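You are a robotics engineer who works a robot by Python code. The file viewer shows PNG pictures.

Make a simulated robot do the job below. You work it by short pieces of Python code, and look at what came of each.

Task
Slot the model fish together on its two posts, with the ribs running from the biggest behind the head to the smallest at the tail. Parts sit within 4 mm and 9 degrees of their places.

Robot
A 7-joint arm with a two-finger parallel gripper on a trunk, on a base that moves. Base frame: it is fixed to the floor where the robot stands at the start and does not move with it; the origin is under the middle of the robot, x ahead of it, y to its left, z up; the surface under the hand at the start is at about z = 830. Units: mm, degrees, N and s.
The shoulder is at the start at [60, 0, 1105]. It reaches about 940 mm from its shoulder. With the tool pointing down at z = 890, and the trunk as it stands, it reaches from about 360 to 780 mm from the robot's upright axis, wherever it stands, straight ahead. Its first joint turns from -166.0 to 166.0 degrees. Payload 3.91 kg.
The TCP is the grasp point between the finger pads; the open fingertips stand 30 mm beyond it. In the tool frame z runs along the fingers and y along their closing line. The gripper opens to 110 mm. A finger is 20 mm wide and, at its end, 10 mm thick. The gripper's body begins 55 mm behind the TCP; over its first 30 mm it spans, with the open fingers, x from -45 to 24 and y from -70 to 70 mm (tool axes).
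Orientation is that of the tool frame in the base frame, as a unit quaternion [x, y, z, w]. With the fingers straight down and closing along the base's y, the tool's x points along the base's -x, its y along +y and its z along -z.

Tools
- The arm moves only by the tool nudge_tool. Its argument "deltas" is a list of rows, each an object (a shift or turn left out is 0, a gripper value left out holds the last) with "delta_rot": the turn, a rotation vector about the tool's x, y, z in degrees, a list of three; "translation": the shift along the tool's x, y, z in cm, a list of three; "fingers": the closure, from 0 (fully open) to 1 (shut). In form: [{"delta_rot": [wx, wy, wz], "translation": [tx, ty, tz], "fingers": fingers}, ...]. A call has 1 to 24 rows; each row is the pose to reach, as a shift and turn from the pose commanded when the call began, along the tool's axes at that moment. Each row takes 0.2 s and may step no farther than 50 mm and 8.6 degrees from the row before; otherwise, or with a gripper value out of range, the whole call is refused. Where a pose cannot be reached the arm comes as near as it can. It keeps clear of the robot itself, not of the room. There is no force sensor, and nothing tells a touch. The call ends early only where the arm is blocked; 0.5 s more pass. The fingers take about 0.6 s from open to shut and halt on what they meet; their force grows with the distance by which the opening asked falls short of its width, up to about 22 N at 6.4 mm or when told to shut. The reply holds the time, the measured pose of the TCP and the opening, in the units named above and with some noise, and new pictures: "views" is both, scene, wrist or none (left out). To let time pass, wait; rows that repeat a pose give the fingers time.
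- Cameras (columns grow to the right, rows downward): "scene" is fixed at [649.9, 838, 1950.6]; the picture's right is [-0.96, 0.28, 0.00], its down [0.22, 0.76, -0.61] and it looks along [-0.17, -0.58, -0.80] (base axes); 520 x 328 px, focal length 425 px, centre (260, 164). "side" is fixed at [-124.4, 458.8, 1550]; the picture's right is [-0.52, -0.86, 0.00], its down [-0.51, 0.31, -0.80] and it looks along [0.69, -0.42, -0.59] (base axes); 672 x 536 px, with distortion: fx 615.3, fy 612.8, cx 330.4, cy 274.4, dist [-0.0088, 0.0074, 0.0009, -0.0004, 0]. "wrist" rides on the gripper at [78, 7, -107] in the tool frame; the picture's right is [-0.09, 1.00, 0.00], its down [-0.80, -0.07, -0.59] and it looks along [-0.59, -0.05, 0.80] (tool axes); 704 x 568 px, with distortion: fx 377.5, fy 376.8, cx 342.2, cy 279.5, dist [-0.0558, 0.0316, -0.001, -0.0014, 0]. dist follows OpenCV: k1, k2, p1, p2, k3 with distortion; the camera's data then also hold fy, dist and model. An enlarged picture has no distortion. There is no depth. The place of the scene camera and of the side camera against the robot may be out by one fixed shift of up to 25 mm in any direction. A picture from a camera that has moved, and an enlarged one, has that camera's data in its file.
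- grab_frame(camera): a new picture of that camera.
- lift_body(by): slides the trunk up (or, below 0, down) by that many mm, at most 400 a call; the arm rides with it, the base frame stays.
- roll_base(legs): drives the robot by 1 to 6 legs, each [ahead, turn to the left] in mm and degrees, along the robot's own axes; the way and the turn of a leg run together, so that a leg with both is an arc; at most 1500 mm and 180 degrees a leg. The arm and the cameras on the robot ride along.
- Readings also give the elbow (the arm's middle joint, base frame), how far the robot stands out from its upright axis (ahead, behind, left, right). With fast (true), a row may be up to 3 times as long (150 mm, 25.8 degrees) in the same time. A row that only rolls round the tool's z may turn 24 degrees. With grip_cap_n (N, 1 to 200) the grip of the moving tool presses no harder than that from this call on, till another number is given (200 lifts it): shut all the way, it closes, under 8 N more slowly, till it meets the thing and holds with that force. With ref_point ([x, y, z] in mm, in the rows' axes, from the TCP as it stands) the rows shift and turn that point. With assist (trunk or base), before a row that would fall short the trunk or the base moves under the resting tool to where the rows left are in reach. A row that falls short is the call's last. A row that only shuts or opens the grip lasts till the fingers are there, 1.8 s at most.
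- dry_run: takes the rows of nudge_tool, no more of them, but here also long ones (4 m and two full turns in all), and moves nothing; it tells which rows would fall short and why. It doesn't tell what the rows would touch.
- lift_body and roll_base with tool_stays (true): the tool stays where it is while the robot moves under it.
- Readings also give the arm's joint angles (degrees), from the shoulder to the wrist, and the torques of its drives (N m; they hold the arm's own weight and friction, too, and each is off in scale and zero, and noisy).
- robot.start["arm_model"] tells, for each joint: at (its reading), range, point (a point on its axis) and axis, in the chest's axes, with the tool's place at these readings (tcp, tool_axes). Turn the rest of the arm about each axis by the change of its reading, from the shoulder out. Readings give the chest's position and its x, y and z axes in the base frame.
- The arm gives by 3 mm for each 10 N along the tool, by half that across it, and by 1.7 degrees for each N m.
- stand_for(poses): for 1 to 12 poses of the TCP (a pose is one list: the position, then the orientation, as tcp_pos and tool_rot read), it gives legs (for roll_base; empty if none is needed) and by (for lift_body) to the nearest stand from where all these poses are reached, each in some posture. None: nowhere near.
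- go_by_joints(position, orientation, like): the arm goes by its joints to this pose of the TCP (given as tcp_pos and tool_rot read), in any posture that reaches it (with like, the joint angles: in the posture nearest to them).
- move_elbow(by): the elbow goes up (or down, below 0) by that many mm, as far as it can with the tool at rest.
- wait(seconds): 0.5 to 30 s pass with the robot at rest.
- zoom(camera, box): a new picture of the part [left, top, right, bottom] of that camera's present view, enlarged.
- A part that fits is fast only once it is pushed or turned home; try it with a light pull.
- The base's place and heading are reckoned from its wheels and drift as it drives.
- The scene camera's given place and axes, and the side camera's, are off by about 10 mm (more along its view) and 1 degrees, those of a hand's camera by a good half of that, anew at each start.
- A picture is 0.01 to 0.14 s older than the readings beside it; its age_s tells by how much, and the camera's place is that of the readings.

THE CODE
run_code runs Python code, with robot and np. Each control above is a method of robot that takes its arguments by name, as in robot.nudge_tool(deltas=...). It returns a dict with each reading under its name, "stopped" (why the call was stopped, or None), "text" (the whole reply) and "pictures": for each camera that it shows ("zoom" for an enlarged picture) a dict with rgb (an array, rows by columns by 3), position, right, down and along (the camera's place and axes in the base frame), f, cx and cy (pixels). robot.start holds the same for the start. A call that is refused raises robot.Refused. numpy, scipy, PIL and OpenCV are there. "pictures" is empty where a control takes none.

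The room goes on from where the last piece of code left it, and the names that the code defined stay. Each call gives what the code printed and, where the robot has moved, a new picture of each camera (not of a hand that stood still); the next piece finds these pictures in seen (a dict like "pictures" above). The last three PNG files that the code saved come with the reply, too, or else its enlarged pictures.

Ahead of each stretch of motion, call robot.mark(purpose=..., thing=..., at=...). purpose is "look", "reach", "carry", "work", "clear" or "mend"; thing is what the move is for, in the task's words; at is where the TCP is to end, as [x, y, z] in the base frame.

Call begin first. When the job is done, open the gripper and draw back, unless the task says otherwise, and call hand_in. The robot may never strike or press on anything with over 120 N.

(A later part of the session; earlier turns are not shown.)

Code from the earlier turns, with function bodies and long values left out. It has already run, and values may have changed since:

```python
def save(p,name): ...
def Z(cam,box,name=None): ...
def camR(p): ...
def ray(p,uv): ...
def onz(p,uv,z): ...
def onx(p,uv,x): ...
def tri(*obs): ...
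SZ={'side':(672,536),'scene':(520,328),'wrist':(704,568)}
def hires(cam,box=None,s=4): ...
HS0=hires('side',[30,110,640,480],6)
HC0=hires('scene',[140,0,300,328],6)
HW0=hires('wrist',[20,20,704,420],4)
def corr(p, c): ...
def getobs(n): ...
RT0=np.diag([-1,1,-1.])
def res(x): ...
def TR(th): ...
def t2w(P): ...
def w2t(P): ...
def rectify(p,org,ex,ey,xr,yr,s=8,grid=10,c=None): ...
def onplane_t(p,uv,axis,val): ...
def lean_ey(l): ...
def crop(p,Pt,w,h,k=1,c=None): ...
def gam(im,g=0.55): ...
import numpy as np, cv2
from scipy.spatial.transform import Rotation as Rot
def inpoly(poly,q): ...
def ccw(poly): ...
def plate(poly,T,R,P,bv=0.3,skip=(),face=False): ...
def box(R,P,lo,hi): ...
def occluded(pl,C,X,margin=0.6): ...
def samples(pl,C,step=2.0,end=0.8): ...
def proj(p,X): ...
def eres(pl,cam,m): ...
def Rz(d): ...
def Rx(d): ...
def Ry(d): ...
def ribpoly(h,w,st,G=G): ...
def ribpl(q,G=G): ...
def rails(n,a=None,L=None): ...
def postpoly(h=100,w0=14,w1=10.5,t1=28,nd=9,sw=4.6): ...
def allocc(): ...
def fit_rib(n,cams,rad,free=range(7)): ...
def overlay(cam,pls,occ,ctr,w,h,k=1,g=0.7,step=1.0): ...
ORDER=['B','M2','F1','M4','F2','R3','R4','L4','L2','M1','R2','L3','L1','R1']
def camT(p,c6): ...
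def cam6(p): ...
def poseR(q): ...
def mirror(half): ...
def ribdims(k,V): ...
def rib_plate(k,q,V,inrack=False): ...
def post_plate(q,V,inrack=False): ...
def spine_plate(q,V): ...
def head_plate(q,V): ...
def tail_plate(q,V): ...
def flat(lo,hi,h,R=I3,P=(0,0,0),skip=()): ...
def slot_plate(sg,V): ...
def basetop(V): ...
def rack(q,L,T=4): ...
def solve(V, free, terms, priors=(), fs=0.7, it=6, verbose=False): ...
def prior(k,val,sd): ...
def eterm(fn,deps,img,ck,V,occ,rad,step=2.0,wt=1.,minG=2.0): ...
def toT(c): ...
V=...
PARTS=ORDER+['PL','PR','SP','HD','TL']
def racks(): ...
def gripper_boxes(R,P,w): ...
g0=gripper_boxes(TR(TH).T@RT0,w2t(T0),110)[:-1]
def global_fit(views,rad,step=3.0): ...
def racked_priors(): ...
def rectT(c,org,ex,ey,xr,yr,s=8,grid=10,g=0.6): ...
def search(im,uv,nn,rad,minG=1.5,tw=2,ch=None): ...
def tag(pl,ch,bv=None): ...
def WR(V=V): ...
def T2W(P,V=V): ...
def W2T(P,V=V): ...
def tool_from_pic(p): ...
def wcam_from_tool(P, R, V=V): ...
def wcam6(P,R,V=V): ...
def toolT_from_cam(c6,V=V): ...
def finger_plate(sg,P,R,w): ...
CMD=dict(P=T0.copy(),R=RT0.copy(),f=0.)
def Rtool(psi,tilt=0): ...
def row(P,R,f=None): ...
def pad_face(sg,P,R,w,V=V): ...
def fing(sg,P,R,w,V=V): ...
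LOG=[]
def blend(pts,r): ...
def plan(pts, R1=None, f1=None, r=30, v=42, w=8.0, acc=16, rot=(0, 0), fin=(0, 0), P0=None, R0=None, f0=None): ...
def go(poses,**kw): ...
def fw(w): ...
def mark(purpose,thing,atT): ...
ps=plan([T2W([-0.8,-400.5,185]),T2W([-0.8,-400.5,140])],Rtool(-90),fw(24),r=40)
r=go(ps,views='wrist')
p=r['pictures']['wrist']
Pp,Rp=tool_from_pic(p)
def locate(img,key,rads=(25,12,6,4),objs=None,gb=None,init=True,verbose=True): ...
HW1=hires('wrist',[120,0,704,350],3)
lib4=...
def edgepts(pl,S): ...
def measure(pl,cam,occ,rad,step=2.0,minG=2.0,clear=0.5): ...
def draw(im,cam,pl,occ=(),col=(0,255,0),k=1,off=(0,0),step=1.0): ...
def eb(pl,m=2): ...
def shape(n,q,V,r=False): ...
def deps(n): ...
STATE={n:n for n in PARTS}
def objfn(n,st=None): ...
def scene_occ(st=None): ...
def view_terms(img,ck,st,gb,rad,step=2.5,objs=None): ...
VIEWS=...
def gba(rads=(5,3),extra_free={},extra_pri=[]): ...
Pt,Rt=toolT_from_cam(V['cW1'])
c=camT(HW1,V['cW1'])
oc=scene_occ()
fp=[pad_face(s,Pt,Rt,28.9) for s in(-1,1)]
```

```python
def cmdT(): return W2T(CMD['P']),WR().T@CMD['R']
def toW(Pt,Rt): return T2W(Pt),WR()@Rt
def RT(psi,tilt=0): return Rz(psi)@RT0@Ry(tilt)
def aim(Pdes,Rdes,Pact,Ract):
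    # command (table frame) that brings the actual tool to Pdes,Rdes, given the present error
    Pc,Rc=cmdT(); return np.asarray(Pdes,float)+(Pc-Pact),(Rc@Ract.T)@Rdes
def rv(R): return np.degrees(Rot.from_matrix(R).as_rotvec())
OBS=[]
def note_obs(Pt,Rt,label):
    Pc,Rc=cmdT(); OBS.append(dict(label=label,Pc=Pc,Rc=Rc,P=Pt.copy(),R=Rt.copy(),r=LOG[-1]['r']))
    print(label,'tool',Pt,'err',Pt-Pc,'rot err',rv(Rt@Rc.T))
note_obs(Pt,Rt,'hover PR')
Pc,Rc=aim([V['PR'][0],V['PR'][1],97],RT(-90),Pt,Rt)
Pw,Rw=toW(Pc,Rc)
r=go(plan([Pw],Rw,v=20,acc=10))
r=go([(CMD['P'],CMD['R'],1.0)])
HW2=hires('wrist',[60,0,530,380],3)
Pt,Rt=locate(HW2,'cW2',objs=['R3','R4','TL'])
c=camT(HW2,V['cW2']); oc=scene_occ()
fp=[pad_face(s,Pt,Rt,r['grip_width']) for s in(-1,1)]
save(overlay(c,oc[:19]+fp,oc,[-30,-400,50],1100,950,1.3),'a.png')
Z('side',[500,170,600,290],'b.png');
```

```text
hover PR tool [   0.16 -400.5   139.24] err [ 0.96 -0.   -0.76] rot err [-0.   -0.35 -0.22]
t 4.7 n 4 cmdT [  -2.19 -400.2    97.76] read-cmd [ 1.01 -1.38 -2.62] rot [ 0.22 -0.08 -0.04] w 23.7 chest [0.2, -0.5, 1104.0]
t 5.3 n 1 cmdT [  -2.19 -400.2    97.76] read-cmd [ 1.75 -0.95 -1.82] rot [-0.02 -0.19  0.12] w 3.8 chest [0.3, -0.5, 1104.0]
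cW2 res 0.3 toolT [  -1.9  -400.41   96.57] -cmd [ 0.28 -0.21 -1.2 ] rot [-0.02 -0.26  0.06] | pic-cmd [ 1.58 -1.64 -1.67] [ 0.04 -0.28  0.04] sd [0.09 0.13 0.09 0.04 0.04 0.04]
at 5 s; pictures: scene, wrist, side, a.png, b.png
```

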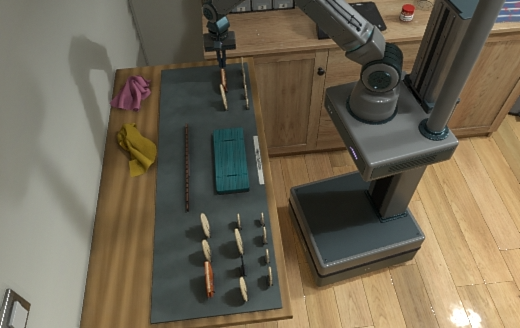

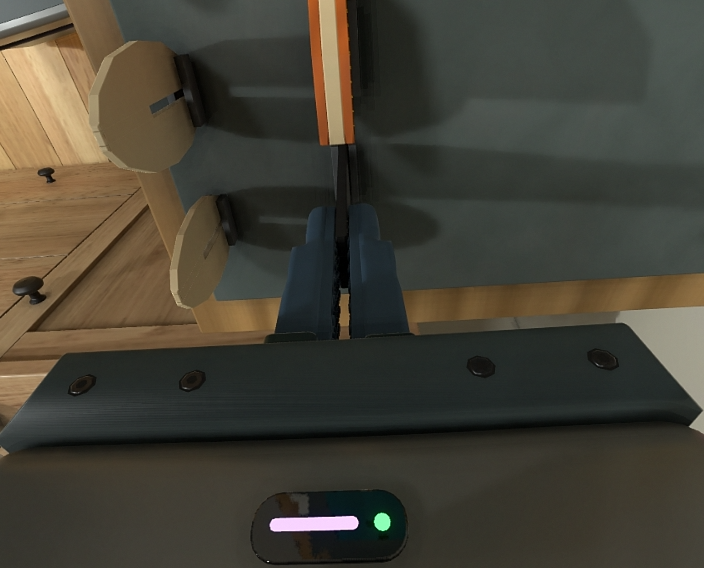

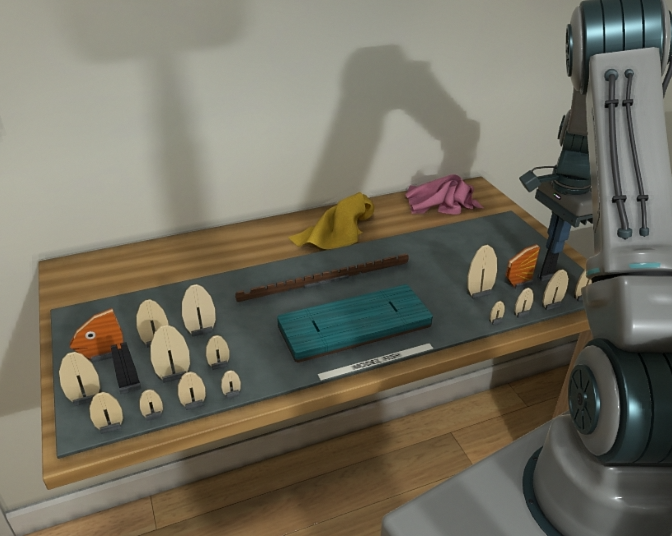

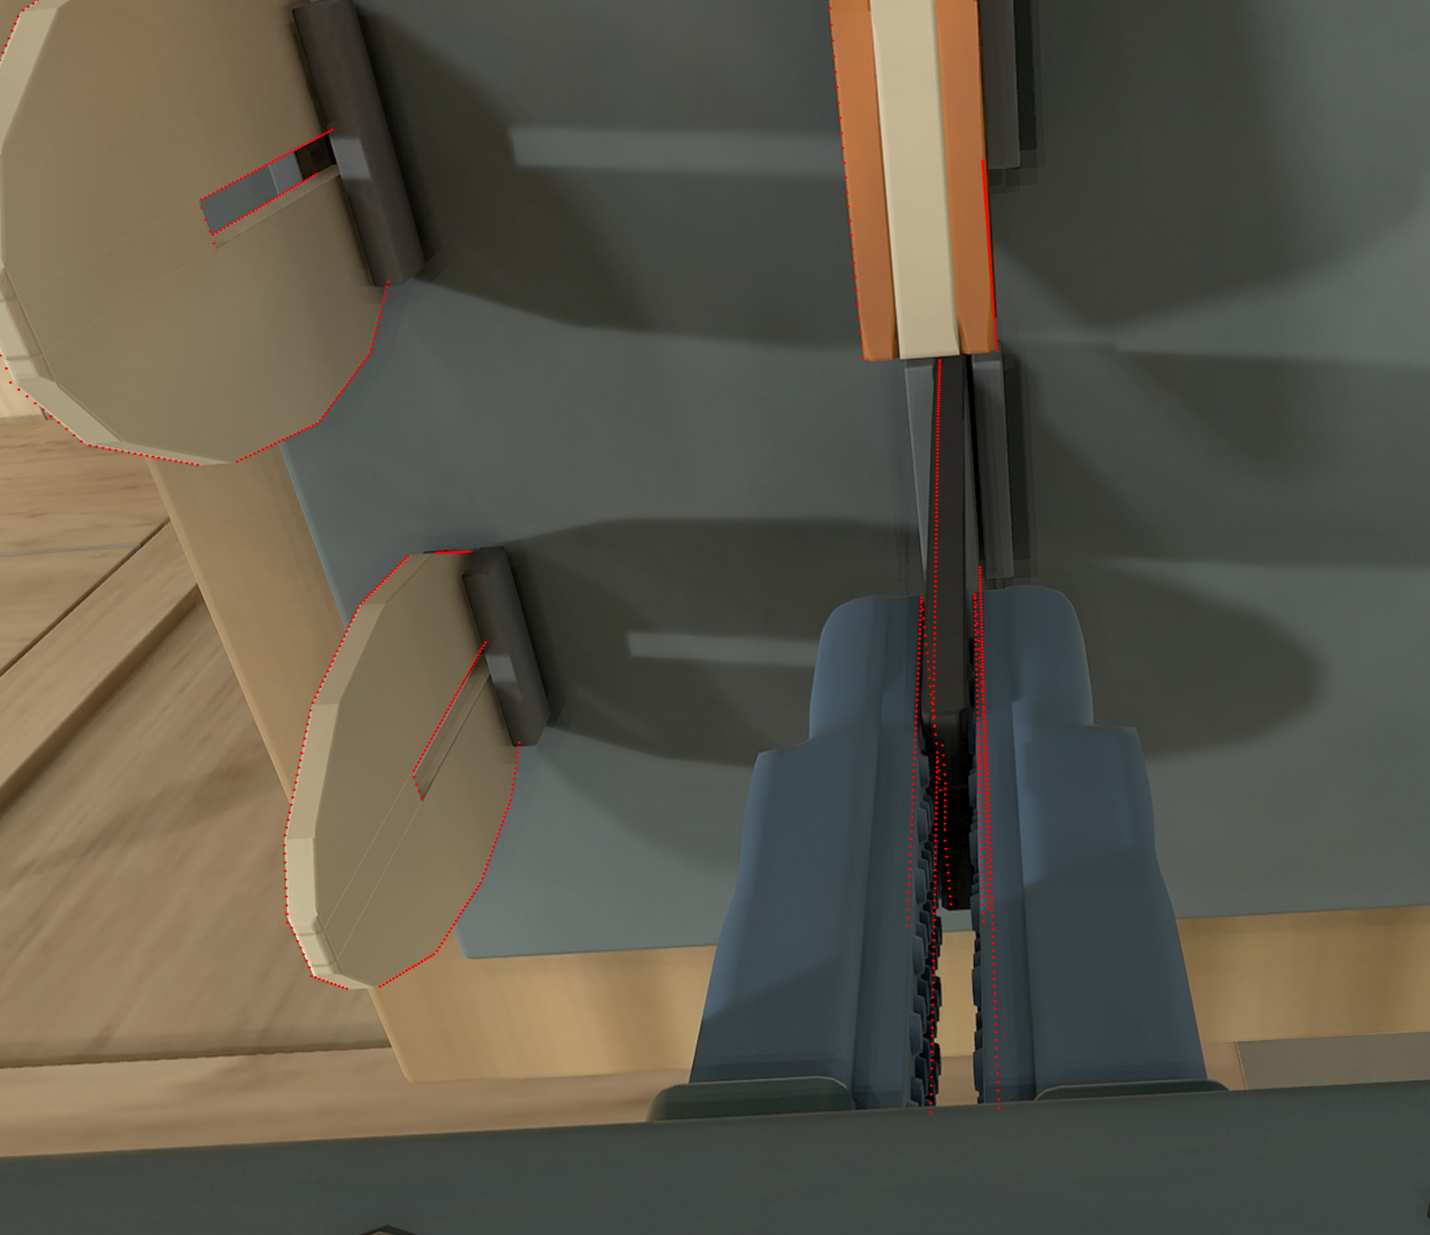

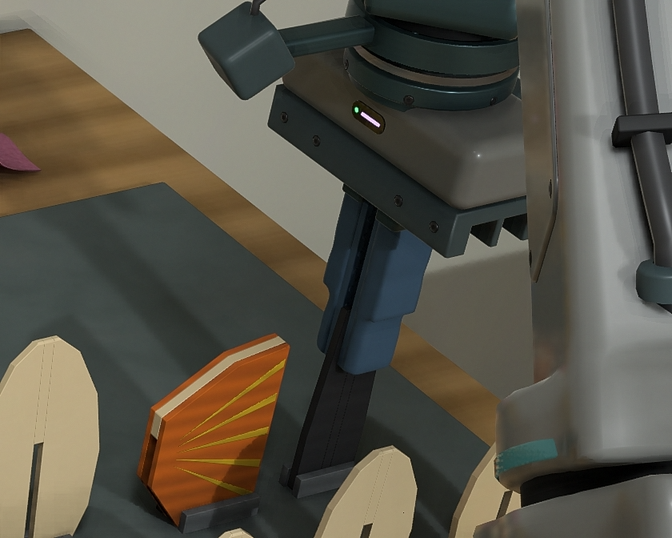

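```python
note_obs(Pt,Rt,'grip PR')
def grasp_rel(n,Pt,Rt,centre=True):
    q=V[STATE[n]]; Rp=poseR([0,0,0,q[3],0,q[5]]); p=(q[:3]-Pt)@Rt; Rr=Rt.T@Rp
    if centre:
        p[1]=0; ny=np.array([0,np.sign(Rr[1,0]),0.]); t=Rr[:,2]-ny*(ny@Rr[:,2]); t/=np.linalg.norm(t); Rr=np.c_[ny,np.cross(t,ny),t]
    return p,Rr
def pose6(P,R): return np.r_[P,Rot.from_matrix(R).as_euler('ZYX',degrees=True)]
def tool_for(Ppart,Rpart,Gr): 
    R=Rpart@Gr[1].T; return np.asarray(Ppart,float)-R@Gr[0],R
Gr=grasp_rel('PR',Pt,Rt); print(Gr)
HB=V['base'][0]
Pd,Rd=tool_for([0,-72,HB+5],Rz(90),Gr); print(Pd,Rd)
mark('carry','right post',Pd-[0,0,25])
P0t,_=cmdT()
ps=plan([T2W(P0t+[0,0,135]),T2W([Pd[0],Pd[1],P0t[2]+135]),T2W(Pd)],WR()@Rd,r=[(35,45),(70,80)],rot=(60,25))
print(len(ps),[W2T(p[0]).round().tolist() for p in ps])
r=go(ps)
```

```text
grip PR tool [  -1.9  -400.41   96.57] err [ 0.28 -0.21 -1.2 ] rot err [-0.02 -0.26  0.06]
(array([ 0.24,  0.  , 96.56]), array([[ 0.,  1., -0.],
       [ 1.,  0.,  0.],
       [ 0., -0., -1.]]))
[  0.2  -72.   126.02] [[-1.  0.  0.]
 [ 0.  1. -0.]
 [-0.  0. -1.]]
17 [[-2.0, -400.0, 107.0], [-2.0, -400.0, 131.0], [-2.0, -400.0, 169.0], [-2.0, -399.0, 210.0], [-2.0, -368.0, 232.0], [-2.0, -332.0, 233.0], [-1.0, -299.0, 233.0], [-1.0, -268.0, 233.0], [-1.0, -237.0, 233.0], [-1.0, -207.0, 233.0], [-1.0, -175.0, 233.0], [-0.0, -142.0, 233.0], [-0.0, -106.0, 226.0], [0.0, -79.0, 196.0], [0.0, -72.0, 159.0], [0.0, -72.0, 135.0], [0.0, -72.0, 126.0]]
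t 9.2 n 17 cmdT [  0.2  -72.   126.02] read-cmd [0.69 0.01 0.72] rot [-0.13  0.24 -0.16] w 3.4 chest [0.1, -0.4, 1104.0]
at 9 s; pictures: scene, wrist, side
```

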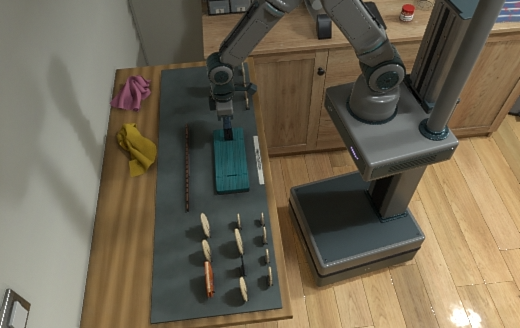

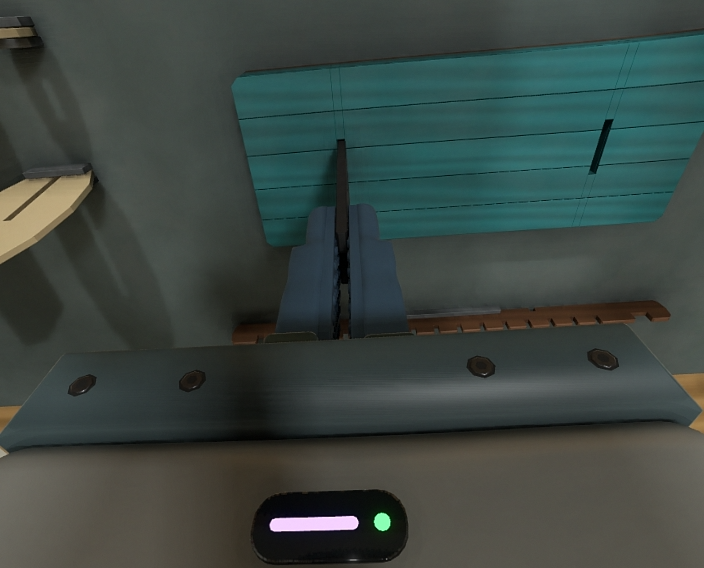

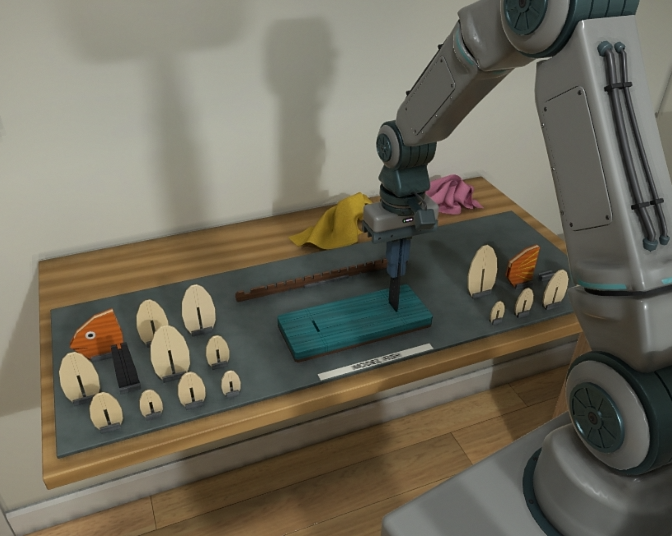

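```python
def zoom_at(cam,PtT,s=6):
    ck={'side':'cS','scene':'cC'}[cam]; p0=robot.start['pictures'][cam]; uv=proj(camT(p0,V[ck]),PtT); W,H=SZ[cam]; w,h=int(W/s),int(H/s)
    x=int(np.clip(uv[0]-w/2,0,W-w)); y=int(np.clip(uv[1]-h/2,0,H-h))
    q=robot.zoom(camera=cam,box=[x,y,x+w,y+h])['pictures']['zoom']; q['cam']=cam; return q
HW3=hires('wrist',[0,0,704,350],3)
ZS=zoom_at('side',[0,-60,55]); ZC=zoom_at('scene',[0,-72,55])
STATE['PR']='PR@h'; V['PR@h']=np.array([0,-72,HB+5,90,0,0.])
Pt,Rt=locate(HW3,'cW3',rads=(15,8,4),objs=['B','R1','SP','slotL','basetop'])
note_obs(Pt,Rt,'hover slotR')
V['PR@h']=pose6(Pt+Rt@Gr[0],Rt@Gr[1]); print(V['PR@h'])
gb=gripper_boxes(Rt,Pt,4); oc=scene_occ()+gb
pls=[objfn('PR')[0](V),objfn('slotR')[0](V),objfn('slotL')[0](V),basetop(V)]
ZW=hires('wrist',[285,110,400,200],6)
save(np.hstack([overlay(camT(ZS,V['cS']),pls,oc,[0,-72,50],260,300,3),overlay(camT(ZC,V['cC']),pls,oc,[0,-72,50],150,180,5)]),'a.png')
save(overlay(camT(ZW,V['cW3']),pls,oc,[-10,-72,30],400,400,2.2),'b.png')
save(overlay(camT(HW3,V['cW3']),oc[:19]+pls,oc,[0,-60,30],2000,1000,0.8),'c.png')
```

```text
cW3 res 0.43 toolT [ -0.11 -71.77 127.35] -cmd [-0.31  0.23  1.33] rot [ 0.03  0.33 -0.02] | pic-cmd [ 1.4   1.02 -0.28] [-0.07  0.25 -0.12] sd [0.08 0.09 0.05 0.02 0.01 0.02]
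hover slotR tool [ -0.11 -71.77 127.35] err [-0.31  0.23  1.33] rot err [ 0.03  0.33 -0.02]
[ -0.87 -71.72  30.79  89.98  -0.03   0.33]
at 9 s; pictures: a.png, b.png, c.png
```

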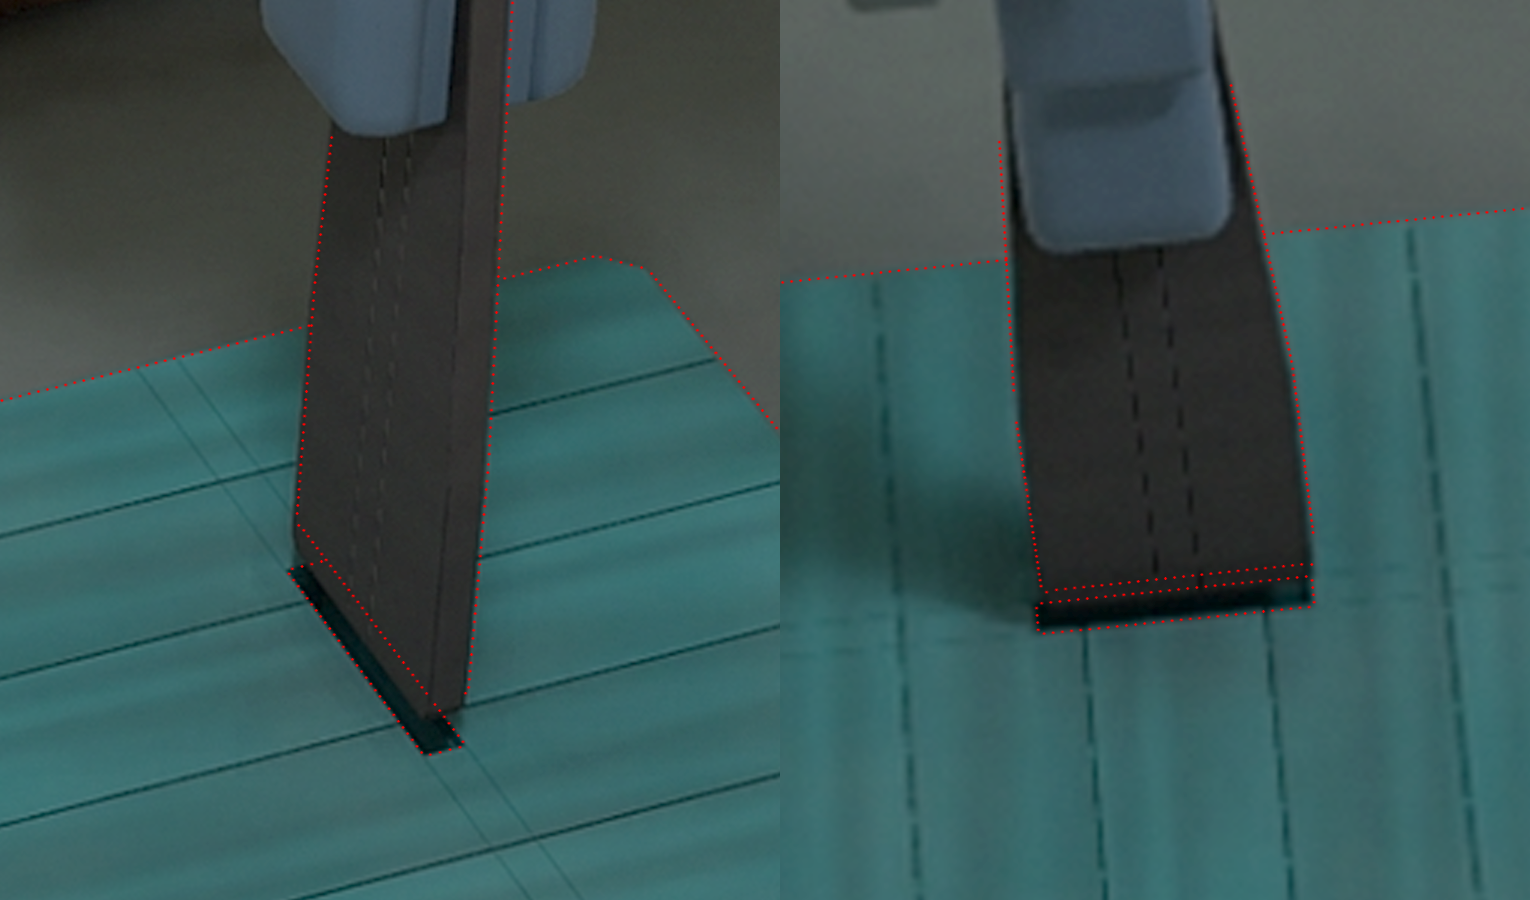

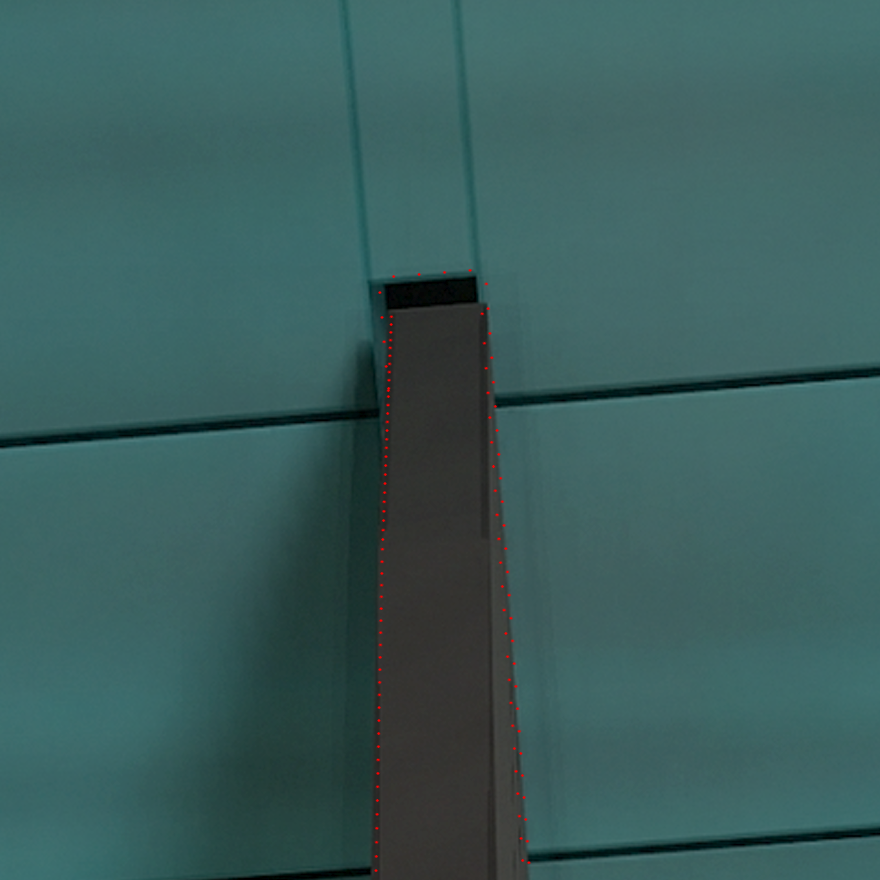

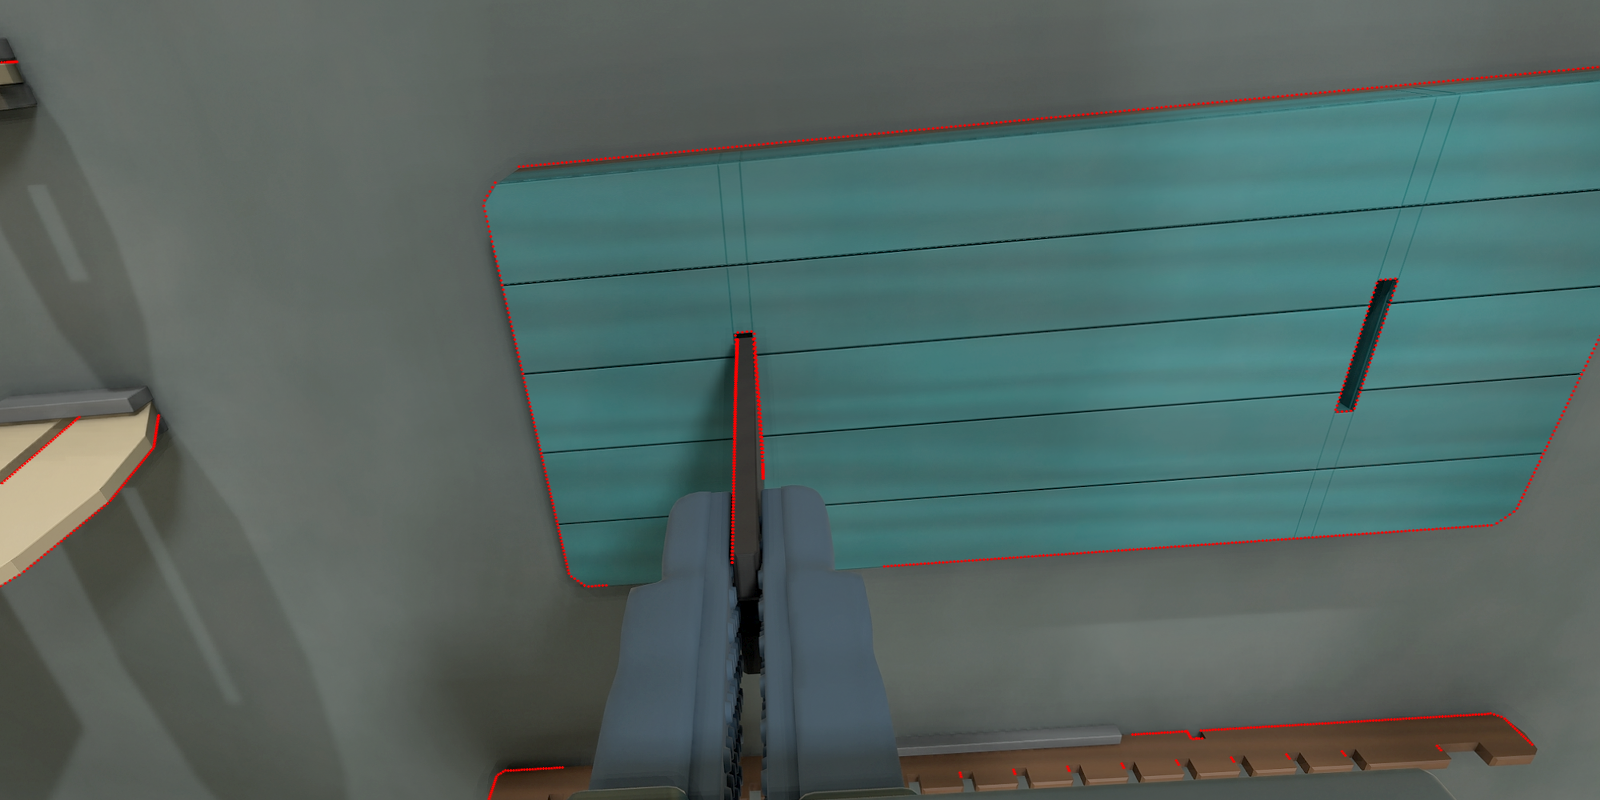

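```python
V['base']=np.r_[V['base'],72.]
def slot_plate(sg,V):
    hb,sl,sw=V['base'][:3]; q=V['basepose']; c=V['base'][5]*sg; return flat((-sl/2,c-sw/2),(sl/2,c+sw/2),hb,Rz(q[2]),(q[0],q[1],0))
V['postc']=np.array([1.,1.])
def post_plate(q,V,inrack=False):
    h,w0,w1,t1,nd=V['post']; sw=V['thick'][1]; cx,cz=V['postc']
    half=[(sw/2,h-nd),(sw/2,h-1),(sw/2+1,h),(w1,h),(w0,t1),(w0,cz),(w0-cx,0)]
    return plate(mirror(half),V['thick'][0],poseR(q),q[:3],0.3,skip=(5,6,7))
VIEWS+=[(HW3,'cW3',dict(STATE),gb[:-1]),(ZW,'cW3',dict(STATE),gb[:-1]),(ZS,'cS',dict(STATE),gb),(ZC,'cC',dict(STATE),gb)]
def hold_prior(key,ck,Gr,sd=(0.5,0.15,0.3,0.15,0.3,0.15)):
    def f(V):
        Pt,Rt=toolT_from_cam(V[ck],V); q=V[key]
        return np.r_[(q[:3]-Pt)@Rt-Gr[0],rv(Rt.T@poseR(q)@Gr[1].T)]/np.array(sd)
    return (f,{key,ck,'HE'})
def gba(rads=(5,3),extra_free={},extra_pri=[]):
    for rad in rads:
        terms=sum([view_terms(*v,rad) for v in VIEWS],[])
        free={k:None for k in PARTS+[v[1] for v in VIEWS]+['label','base','thick','ribsz','ribx','ribz','post','spine','headp','tailp']}; free.update(extra_free)
        pri=racked_priors()+[prior(k,V[k],1) for k in ['headp','tailp','spine','post','base']]+[(lambda V:np.array([V['headp'][1],V['headp'][3],V['headp'][8],V['tailp'][1],V['tailp'][3],V['tailp'][8],(V['spine'][10]-18)*10])/0.01,{'headp','tailp','spine'})]+extra_pri
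        e,sd=solve(V,free,terms,pri,fs=max(0.5,rad/5),it=3); print(rad,e)
gba((6,4,3),{'PR@h':None},[hold_prior('PR@h','cW3',Gr)])
for k in ['thick','post','spine','base','label','PR','PL','SP','PR@h','cS','cC','cW3']: print(k,V[k])
Pt,Rt=toolT_from_cam(V['cW3']); note_obs(Pt,Rt,'hover slotR'); print((V['PR@h'][:3]-Pt)@Rt,Gr[0])
oc=scene_occ()+gb
pls=[objfn('PR')[0](V),objfn('slotR')[0](V),objfn('slotL')[0](V),basetop(V)]
save(np.hstack([overlay(camT(ZS,V['cS']),pls,oc,[0,-72,40],150,150,6),overlay(camT(ZS,V['cS']),[],oc,[0,-72,30],100,100,9,0.45)]),'a.png')
save(overlay(camT(ZW,V['cW3']),pls,oc,[-10,-72,30],400,400,2.2),'b.png')
```

```text
6 0.2208704150998559
4 0.19351712093491788
3 0.1669709401673956
thick [ 3.63  4.69 10.83]
post [93.74 15.03 11.06 28.86 10.1 ]
spine [ 22.3    8.07   4.8    4.19 174.54 174.37 152.    13.15 149.97   5.59  18.    72.13]
base [ 24.58  30.07   4.43  50.08 125.38  71.94]
label [ -97.47  -83.37 -100.44   99.69]
PR [  -1.39 -400.28    0.     -0.2    -0.      0.  ]
PL [ -8.93 379.21  -0.     0.03  -0.02   0.  ]
SP [140.33  -0.33   0.02   0.     0.02  -0.01]
PR@h [ -0.82 -71.6   30.68  90.1    0.04   0.26]
cS [-730.45  337.31  706.02  -78.53  114.9   -58.3 ]
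cC [ -30.15  848.84 1097.8   -10.16 -169.78   57.1 ]
cW3 [-74.48 -65.4  234.08 109.91 101.44  33.15]
hover slotR tool [ -0.07 -71.42 127.3 ] err [-0.27  0.58  1.29] rot err [-0.06  0.35 -0.1 ]
[ 0.19 -0.07 96.63] [ 0.24  0.   96.56]
at 9 s; pictures: a.png, b.png
```

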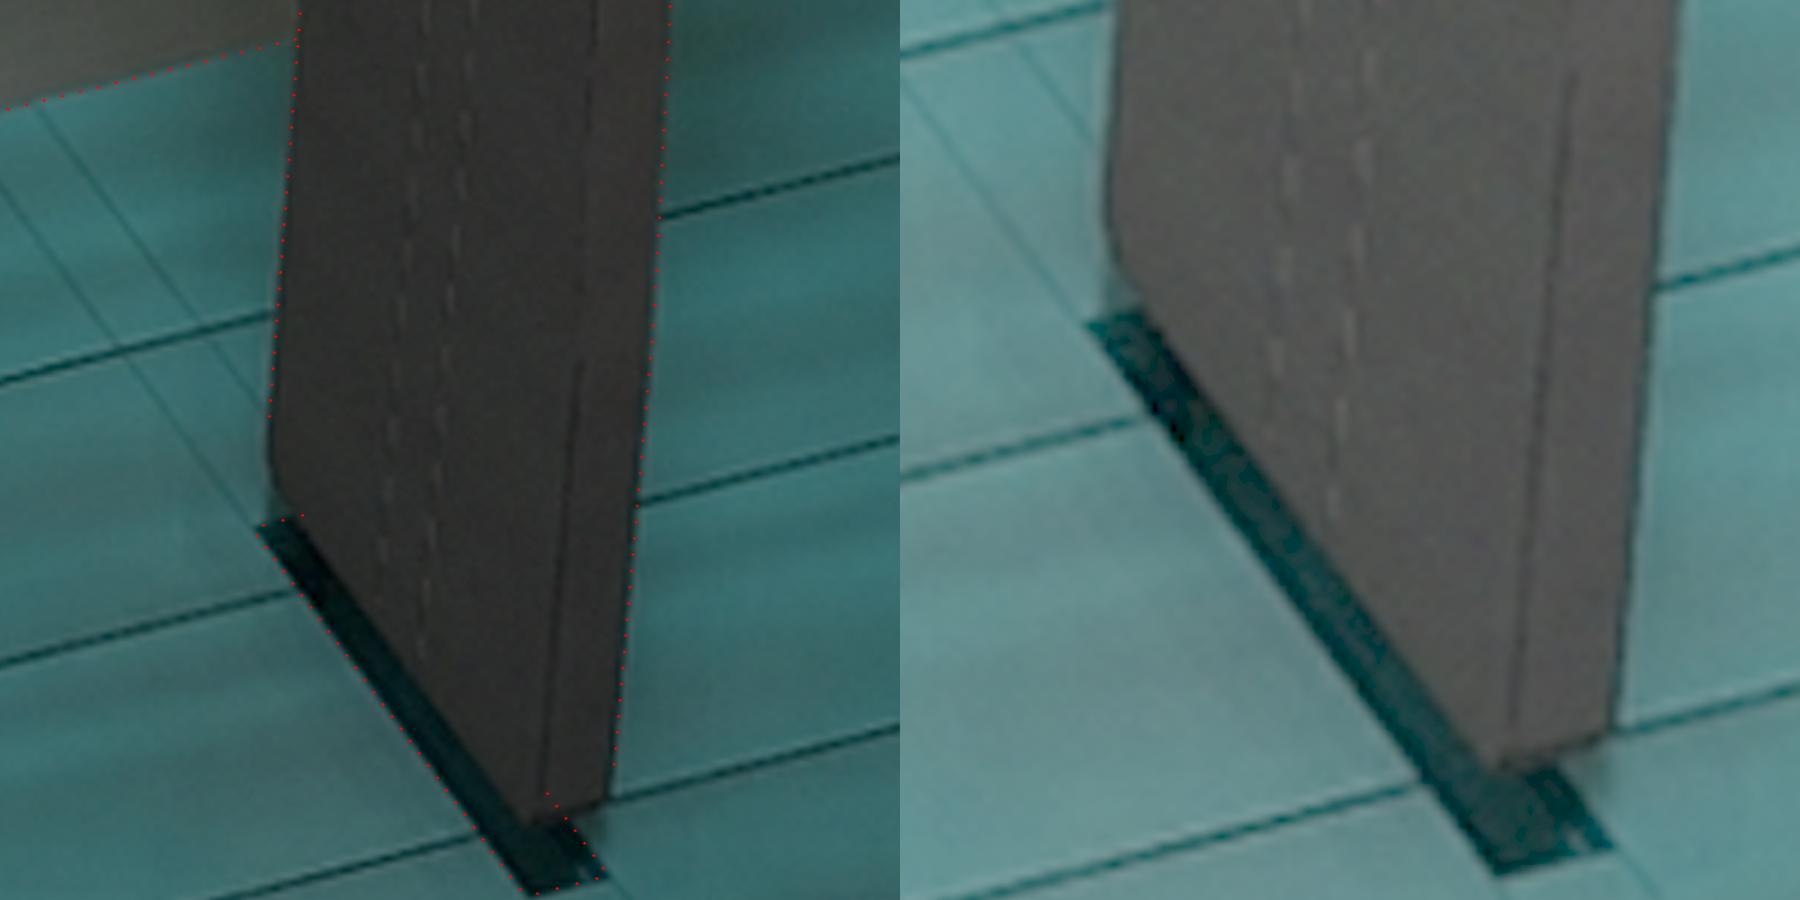

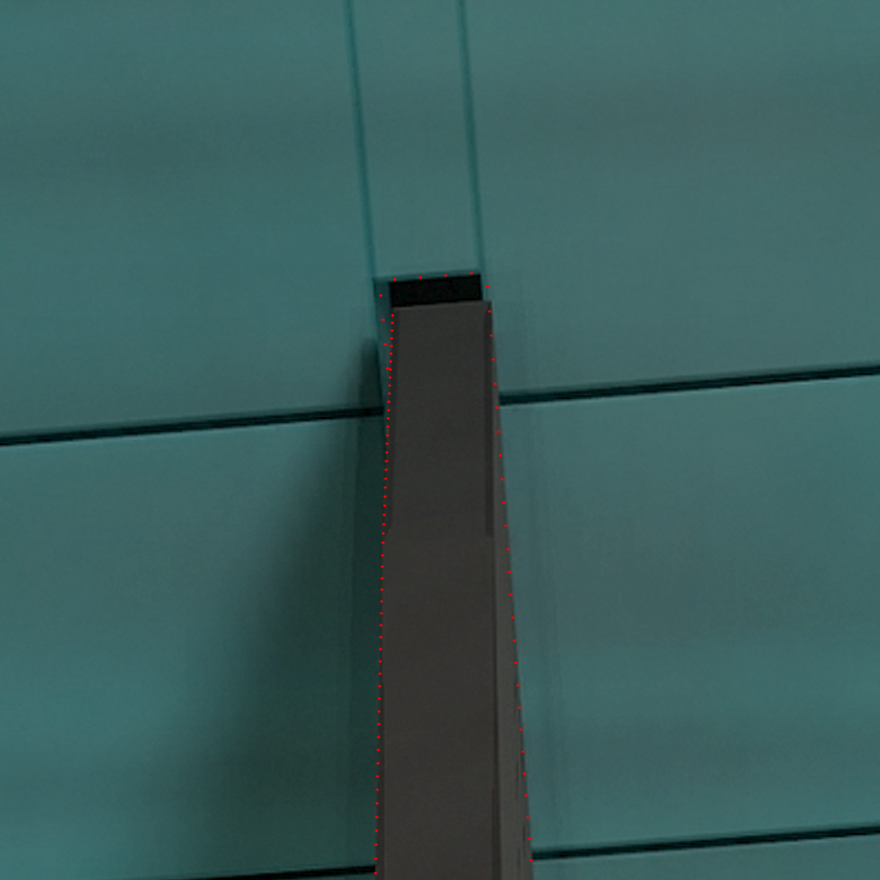

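```python
def move_part(key,Pdes,Rdes,Pt,Rt):
    # tool pose (table frame) that carries the held part from its measured pose to the wanted one
    q=V[key]; D=Rdes@poseR(q).T
    return np.asarray(Pdes,float)+D@(Pt-q[:3]),D@Rt
Gr=((V['PR@h'][:3]-Pt)@Rt,Rt.T@poseR(V['PR@h']))
Pd,Rd=move_part('PR@h',[0,-72.15,HB+1.5],Rz(90),Pt,Rt)
Pc,Rc=aim(Pd,Rd,Pt,Rt); r=go(plan([T2W(Pc)],WR()@Rc,v=10,acc=5))
NV=[3]
def look(held,Gr,objs,ctr,wbox,wz=None,ws=3,rads=(10,5,3),hsd=(0.5,0.15,0.3,0.15,0.3,0.15),fixed=True):
    NV[0]+=1; ck='cW%d'%NV[0]; key=held+'@%d'%NV[0]
    H=hires('wrist',wbox,ws); imgs=[(H,ck)]
    if wz: imgs.append((hires('wrist',wz,6),ck))
    if fixed: imgs+=[(zoom_at('side',ctr),'cS'),(zoom_at('scene',ctr),'cC')]
    Pp,Rp=tool_from_pic(H); Pc,Rc=cmdT(); V[ck]=wcam6(*toW(Pc,Rc)); c0=V[ck].copy()
    STATE[held]=key; V[key]=pose6(Pc+Rc@Gr[0],Rc@Gr[1])
    for i,rad in enumerate((22,)+tuple(rads)):
        Pt,Rt=toolT_from_cam(V[ck]); gb=gripper_boxes(Rt,Pt,4 if held not in('HD','TL') else 11)
        if i<2:
            terms=view_terms(H,ck,STATE,gb[:-1],rad,2,objs)
            e,sd=solve(V,{ck:None},terms,[prior(ck,c0,[2,2,2,.4,.4,.4])],fs=max(0.5,rad/5),it=3)
            Pt,Rt=toolT_from_cam(V[ck]); V[key]=pose6(Pt+Rt@Gr[0],Rt@Gr[1]); continue
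        terms=[]
        for img,k in imgs: terms+=view_terms(img,k,STATE,gb[:-1] if k==ck else gb,rad*(img['f']/H['f'] if k==ck else 1),1.5,objs+[held] if k==ck else [held])
        e,sd=solve(V,{ck:None,key:None},terms,[prior(ck,c0,[2,2,2,.4,.4,.4]),hold_prior(key,ck,Gr,hsd)],fs=max(0.5,rad/5),it=3)
    Pt,Rt=toolT_from_cam(V[ck]); note_obs(Pt,Rt,key)
    G2=((V[key][:3]-Pt)@Rt,Rt.T@poseR(V[key]))
    print('  part',V[key],'sd',np.array([sd[(key,i)] for i in range(6)]),'res',round(e,2),'in hand moved',G2[0]-Gr[0],rv(G2[1]@Gr[1].T))
    return dict(ck=ck,key=key,imgs=imgs,Pt=Pt,Rt=Rt,G=G2,gb=gb,st=dict(STATE))
L=look('PR',Gr,['B','SP','slotL','slotR','basetop'],[0,-66,50],[0,0,704,350],[285,110,400,200],rads=(10,5,4,3))
def show(L,names,ctr,wctr,ws=400,ss=200,name='a.png'):
    oc=scene_occ(L['st'])+L['gb'][:-1]; pls=[objfn(n,L['st'])[0](V) for n in names]; ims=[]
    for img,k in L['imgs'][1:] if len(L['imgs'])!=3 else L['imgs']:
        w=ws if k==L['ck'] else (ss if k=='cS' else ss*0.55)
        ims.append(cv2.resize(overlay(camT(img,V[k]),pls,oc,wctr if k==L['ck'] else ctr,w,w*1.25,600/w),(600,750)))
    save(np.hstack(ims),name)
show(L,['PR','slotR'],[0,-72,40],[-15,-72,25],250,170)
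```

```text
t 9.8 n 2 cmdT [  0.59 -72.62 121.29] read-cmd [ 0.74 -0.11 -1.56] rot [-0.26  0.15 -0.05] w 3.4 chest [0.3, -0.4, 1104.0]
PR@4 tool [  0.07 -71.78 121.41] err [-0.51  0.84  0.12] rot err [-0.17  0.2  -0.02]
  part [ -0.15 -71.98  24.68  90.25   0.1   -0.31] sd [0.12 0.04 0.3  0.08 0.04 0.15] res 0.15 in hand moved [0.17 0.08 0.1 ] [-0.   -0.15 -0.17]
at 10 s; pictures: scene, wrist, side, a.png
```

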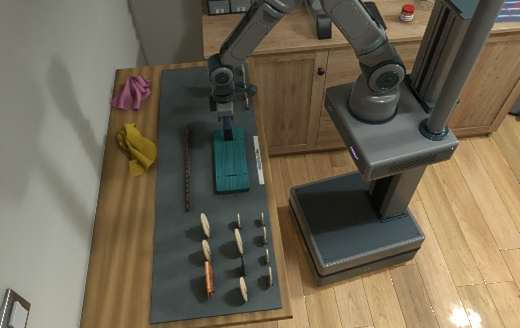

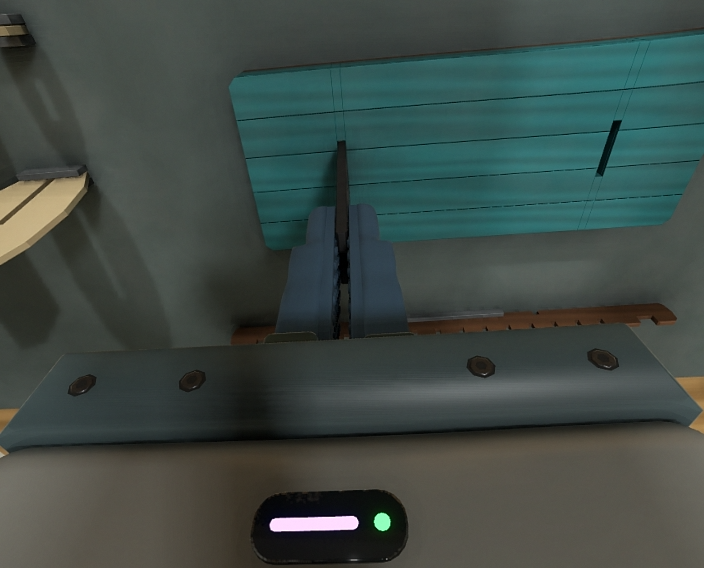

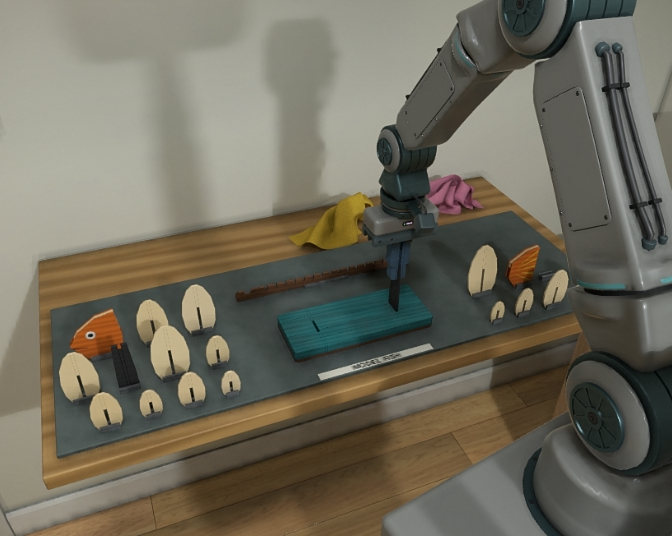

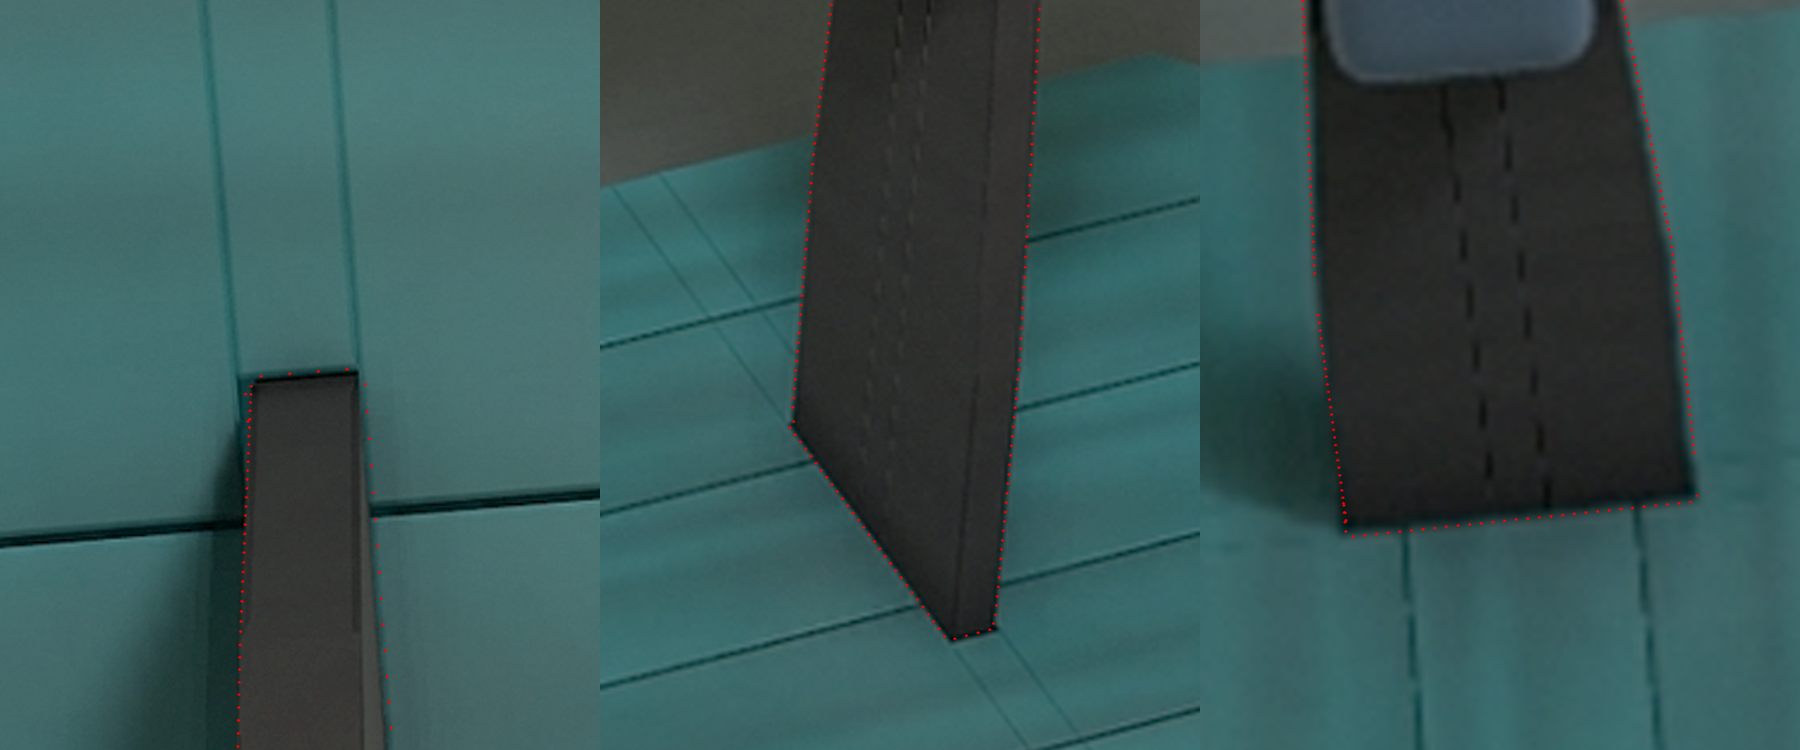

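```python
def down(d,dab=(0,0),v=5,acc=3,f=None):
    Pc,Rc=cmdT(); r=go(plan([T2W(Pc+[dab[0],dab[1],-d])],v=v,acc=acc)); print('   torques',r['joint torques']); return r
print(LOG[-1]['r']['joint torques'])
r=down(14,(0.1,-0.15))
def quick(objs,wbox=[0,0,704,350],ws=2,label='q'):
    NV[0]+=1; ck='cW%d'%NV[0]; H=hires('wrist',wbox,ws); Pc,Rc=cmdT(); V[ck]=wcam6(*toW(Pc,Rc))
    Pp,Rp=tool_from_pic(H); dz=W2T(Pp)[2]-Pc[2]
    if abs(dz)>2: V[ck][2]+=dz
    c0=V[ck].copy()
    for rad in (18,9,5,3):
        Pt,Rt=toolT_from_cam(V[ck]); gb=gripper_boxes(Rt,Pt,max(4,110*(1-CMD['f'])))
        e,sd=solve(V,{ck:None},view_terms(H,ck,STATE,gb[:-1],rad,2,objs),[prior(ck,c0,[2,2,2,.4,.4,.4])],fs=max(0.5,rad/5),it=3)
    Pt,Rt=toolT_from_cam(V[ck]); note_obs(Pt,Rt,label+' res %.2f'%e); return Pt,Rt,H,ck
Pt,Rt,H,ck=quick(['B','SP','slotL','basetop']); print('post bottom',Pt+Rt@Gr[0])
save(zoom_at('side',[0,-66,50]),'a.png')
```

```text
[-1.19, -17.56, -0.3, -6.19, -0.1, 0.02, -0.13]
t 11.0 n 5 cmdT [  0.69 -72.77 107.29] read-cmd [ 0.45 -1.21  1.04] rot [-0.02  0.05  0.06] w 3.4 chest [0.3, -0.2, 1104.0]
   torques [0.05, -17.95, -0.51, -5.51, -0.25, 0.05, -0.18]
q res 0.17 tool [  0.7  -72.81 108.07] err [ 0.02 -0.04  0.78] rot err [0.09 0.4  0.06]
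post bottom [  0.31 -72.66  11.45]
at 11 s; pictures: scene, wrist, side, a.png
```

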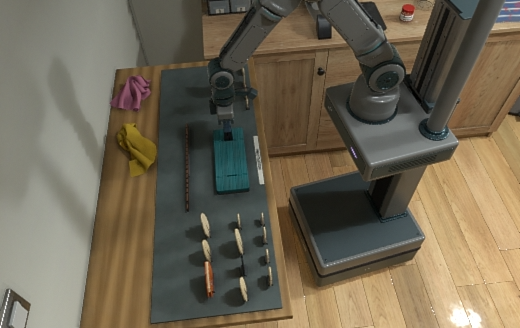

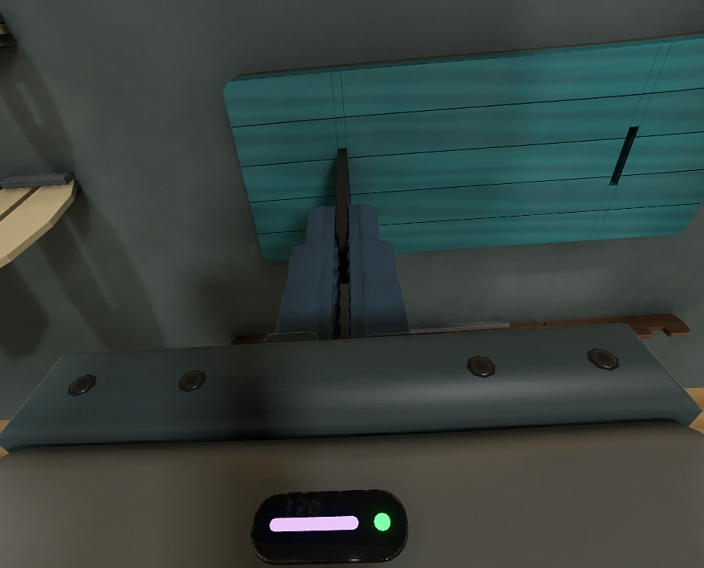

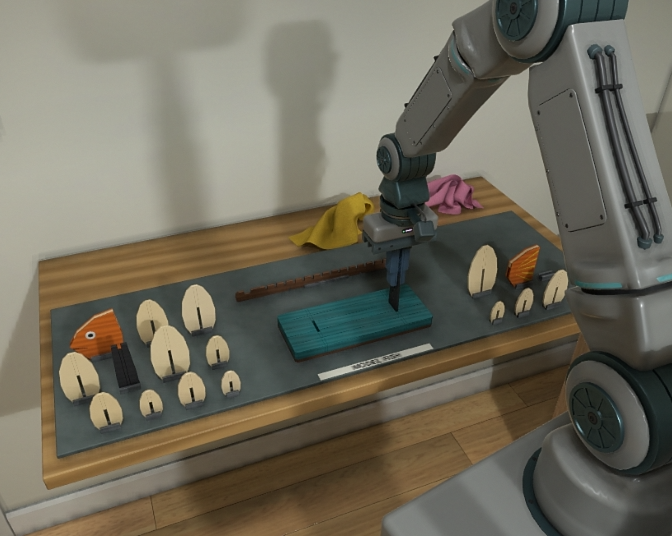

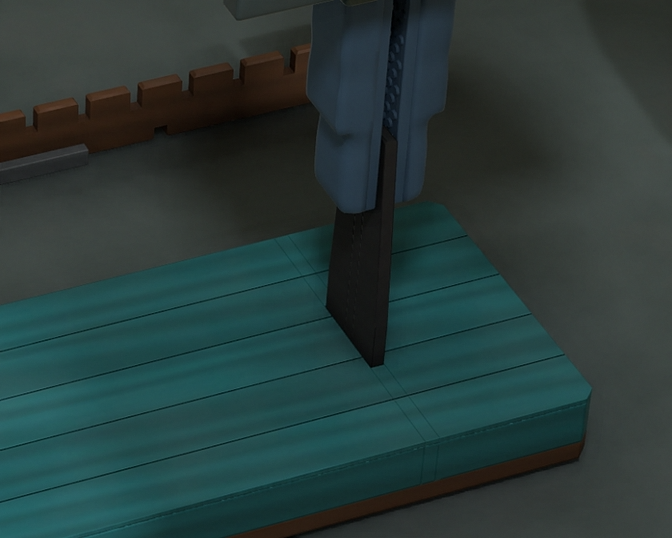

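```python
mark('work','right post',[0,-72,101])
r=down(11,(-0.2,0.3),v=4,acc=3)
Pt,Rt,H,ck=quick(['B','SP','slotL','basetop']); print('post bottom',Pt+Rt@Gr[0])
save(zoom_at('side',[0,-66,50]),'a.png')
```

```text
t 12.1 n 4 cmdT [  0.49 -72.47  96.29] read-cmd [ 1.5  -0.55  8.44] rot [-0.09 -0.53  0.06] w 3.7 chest [-1.4, 0.7, 1104.3]
   torques [0.26, -7.42, -0.58, -0.42, -0.03, 0.18, -0.08]
q res 0.17 tool [  0.71 -72.51 106.26] err [ 0.22 -0.04  9.97] rot err [-0.02 -0.04  0.03]
post bottom [  1.06 -72.54   9.64]
at 12 s; pictures: scene, wrist, side, a.png
```

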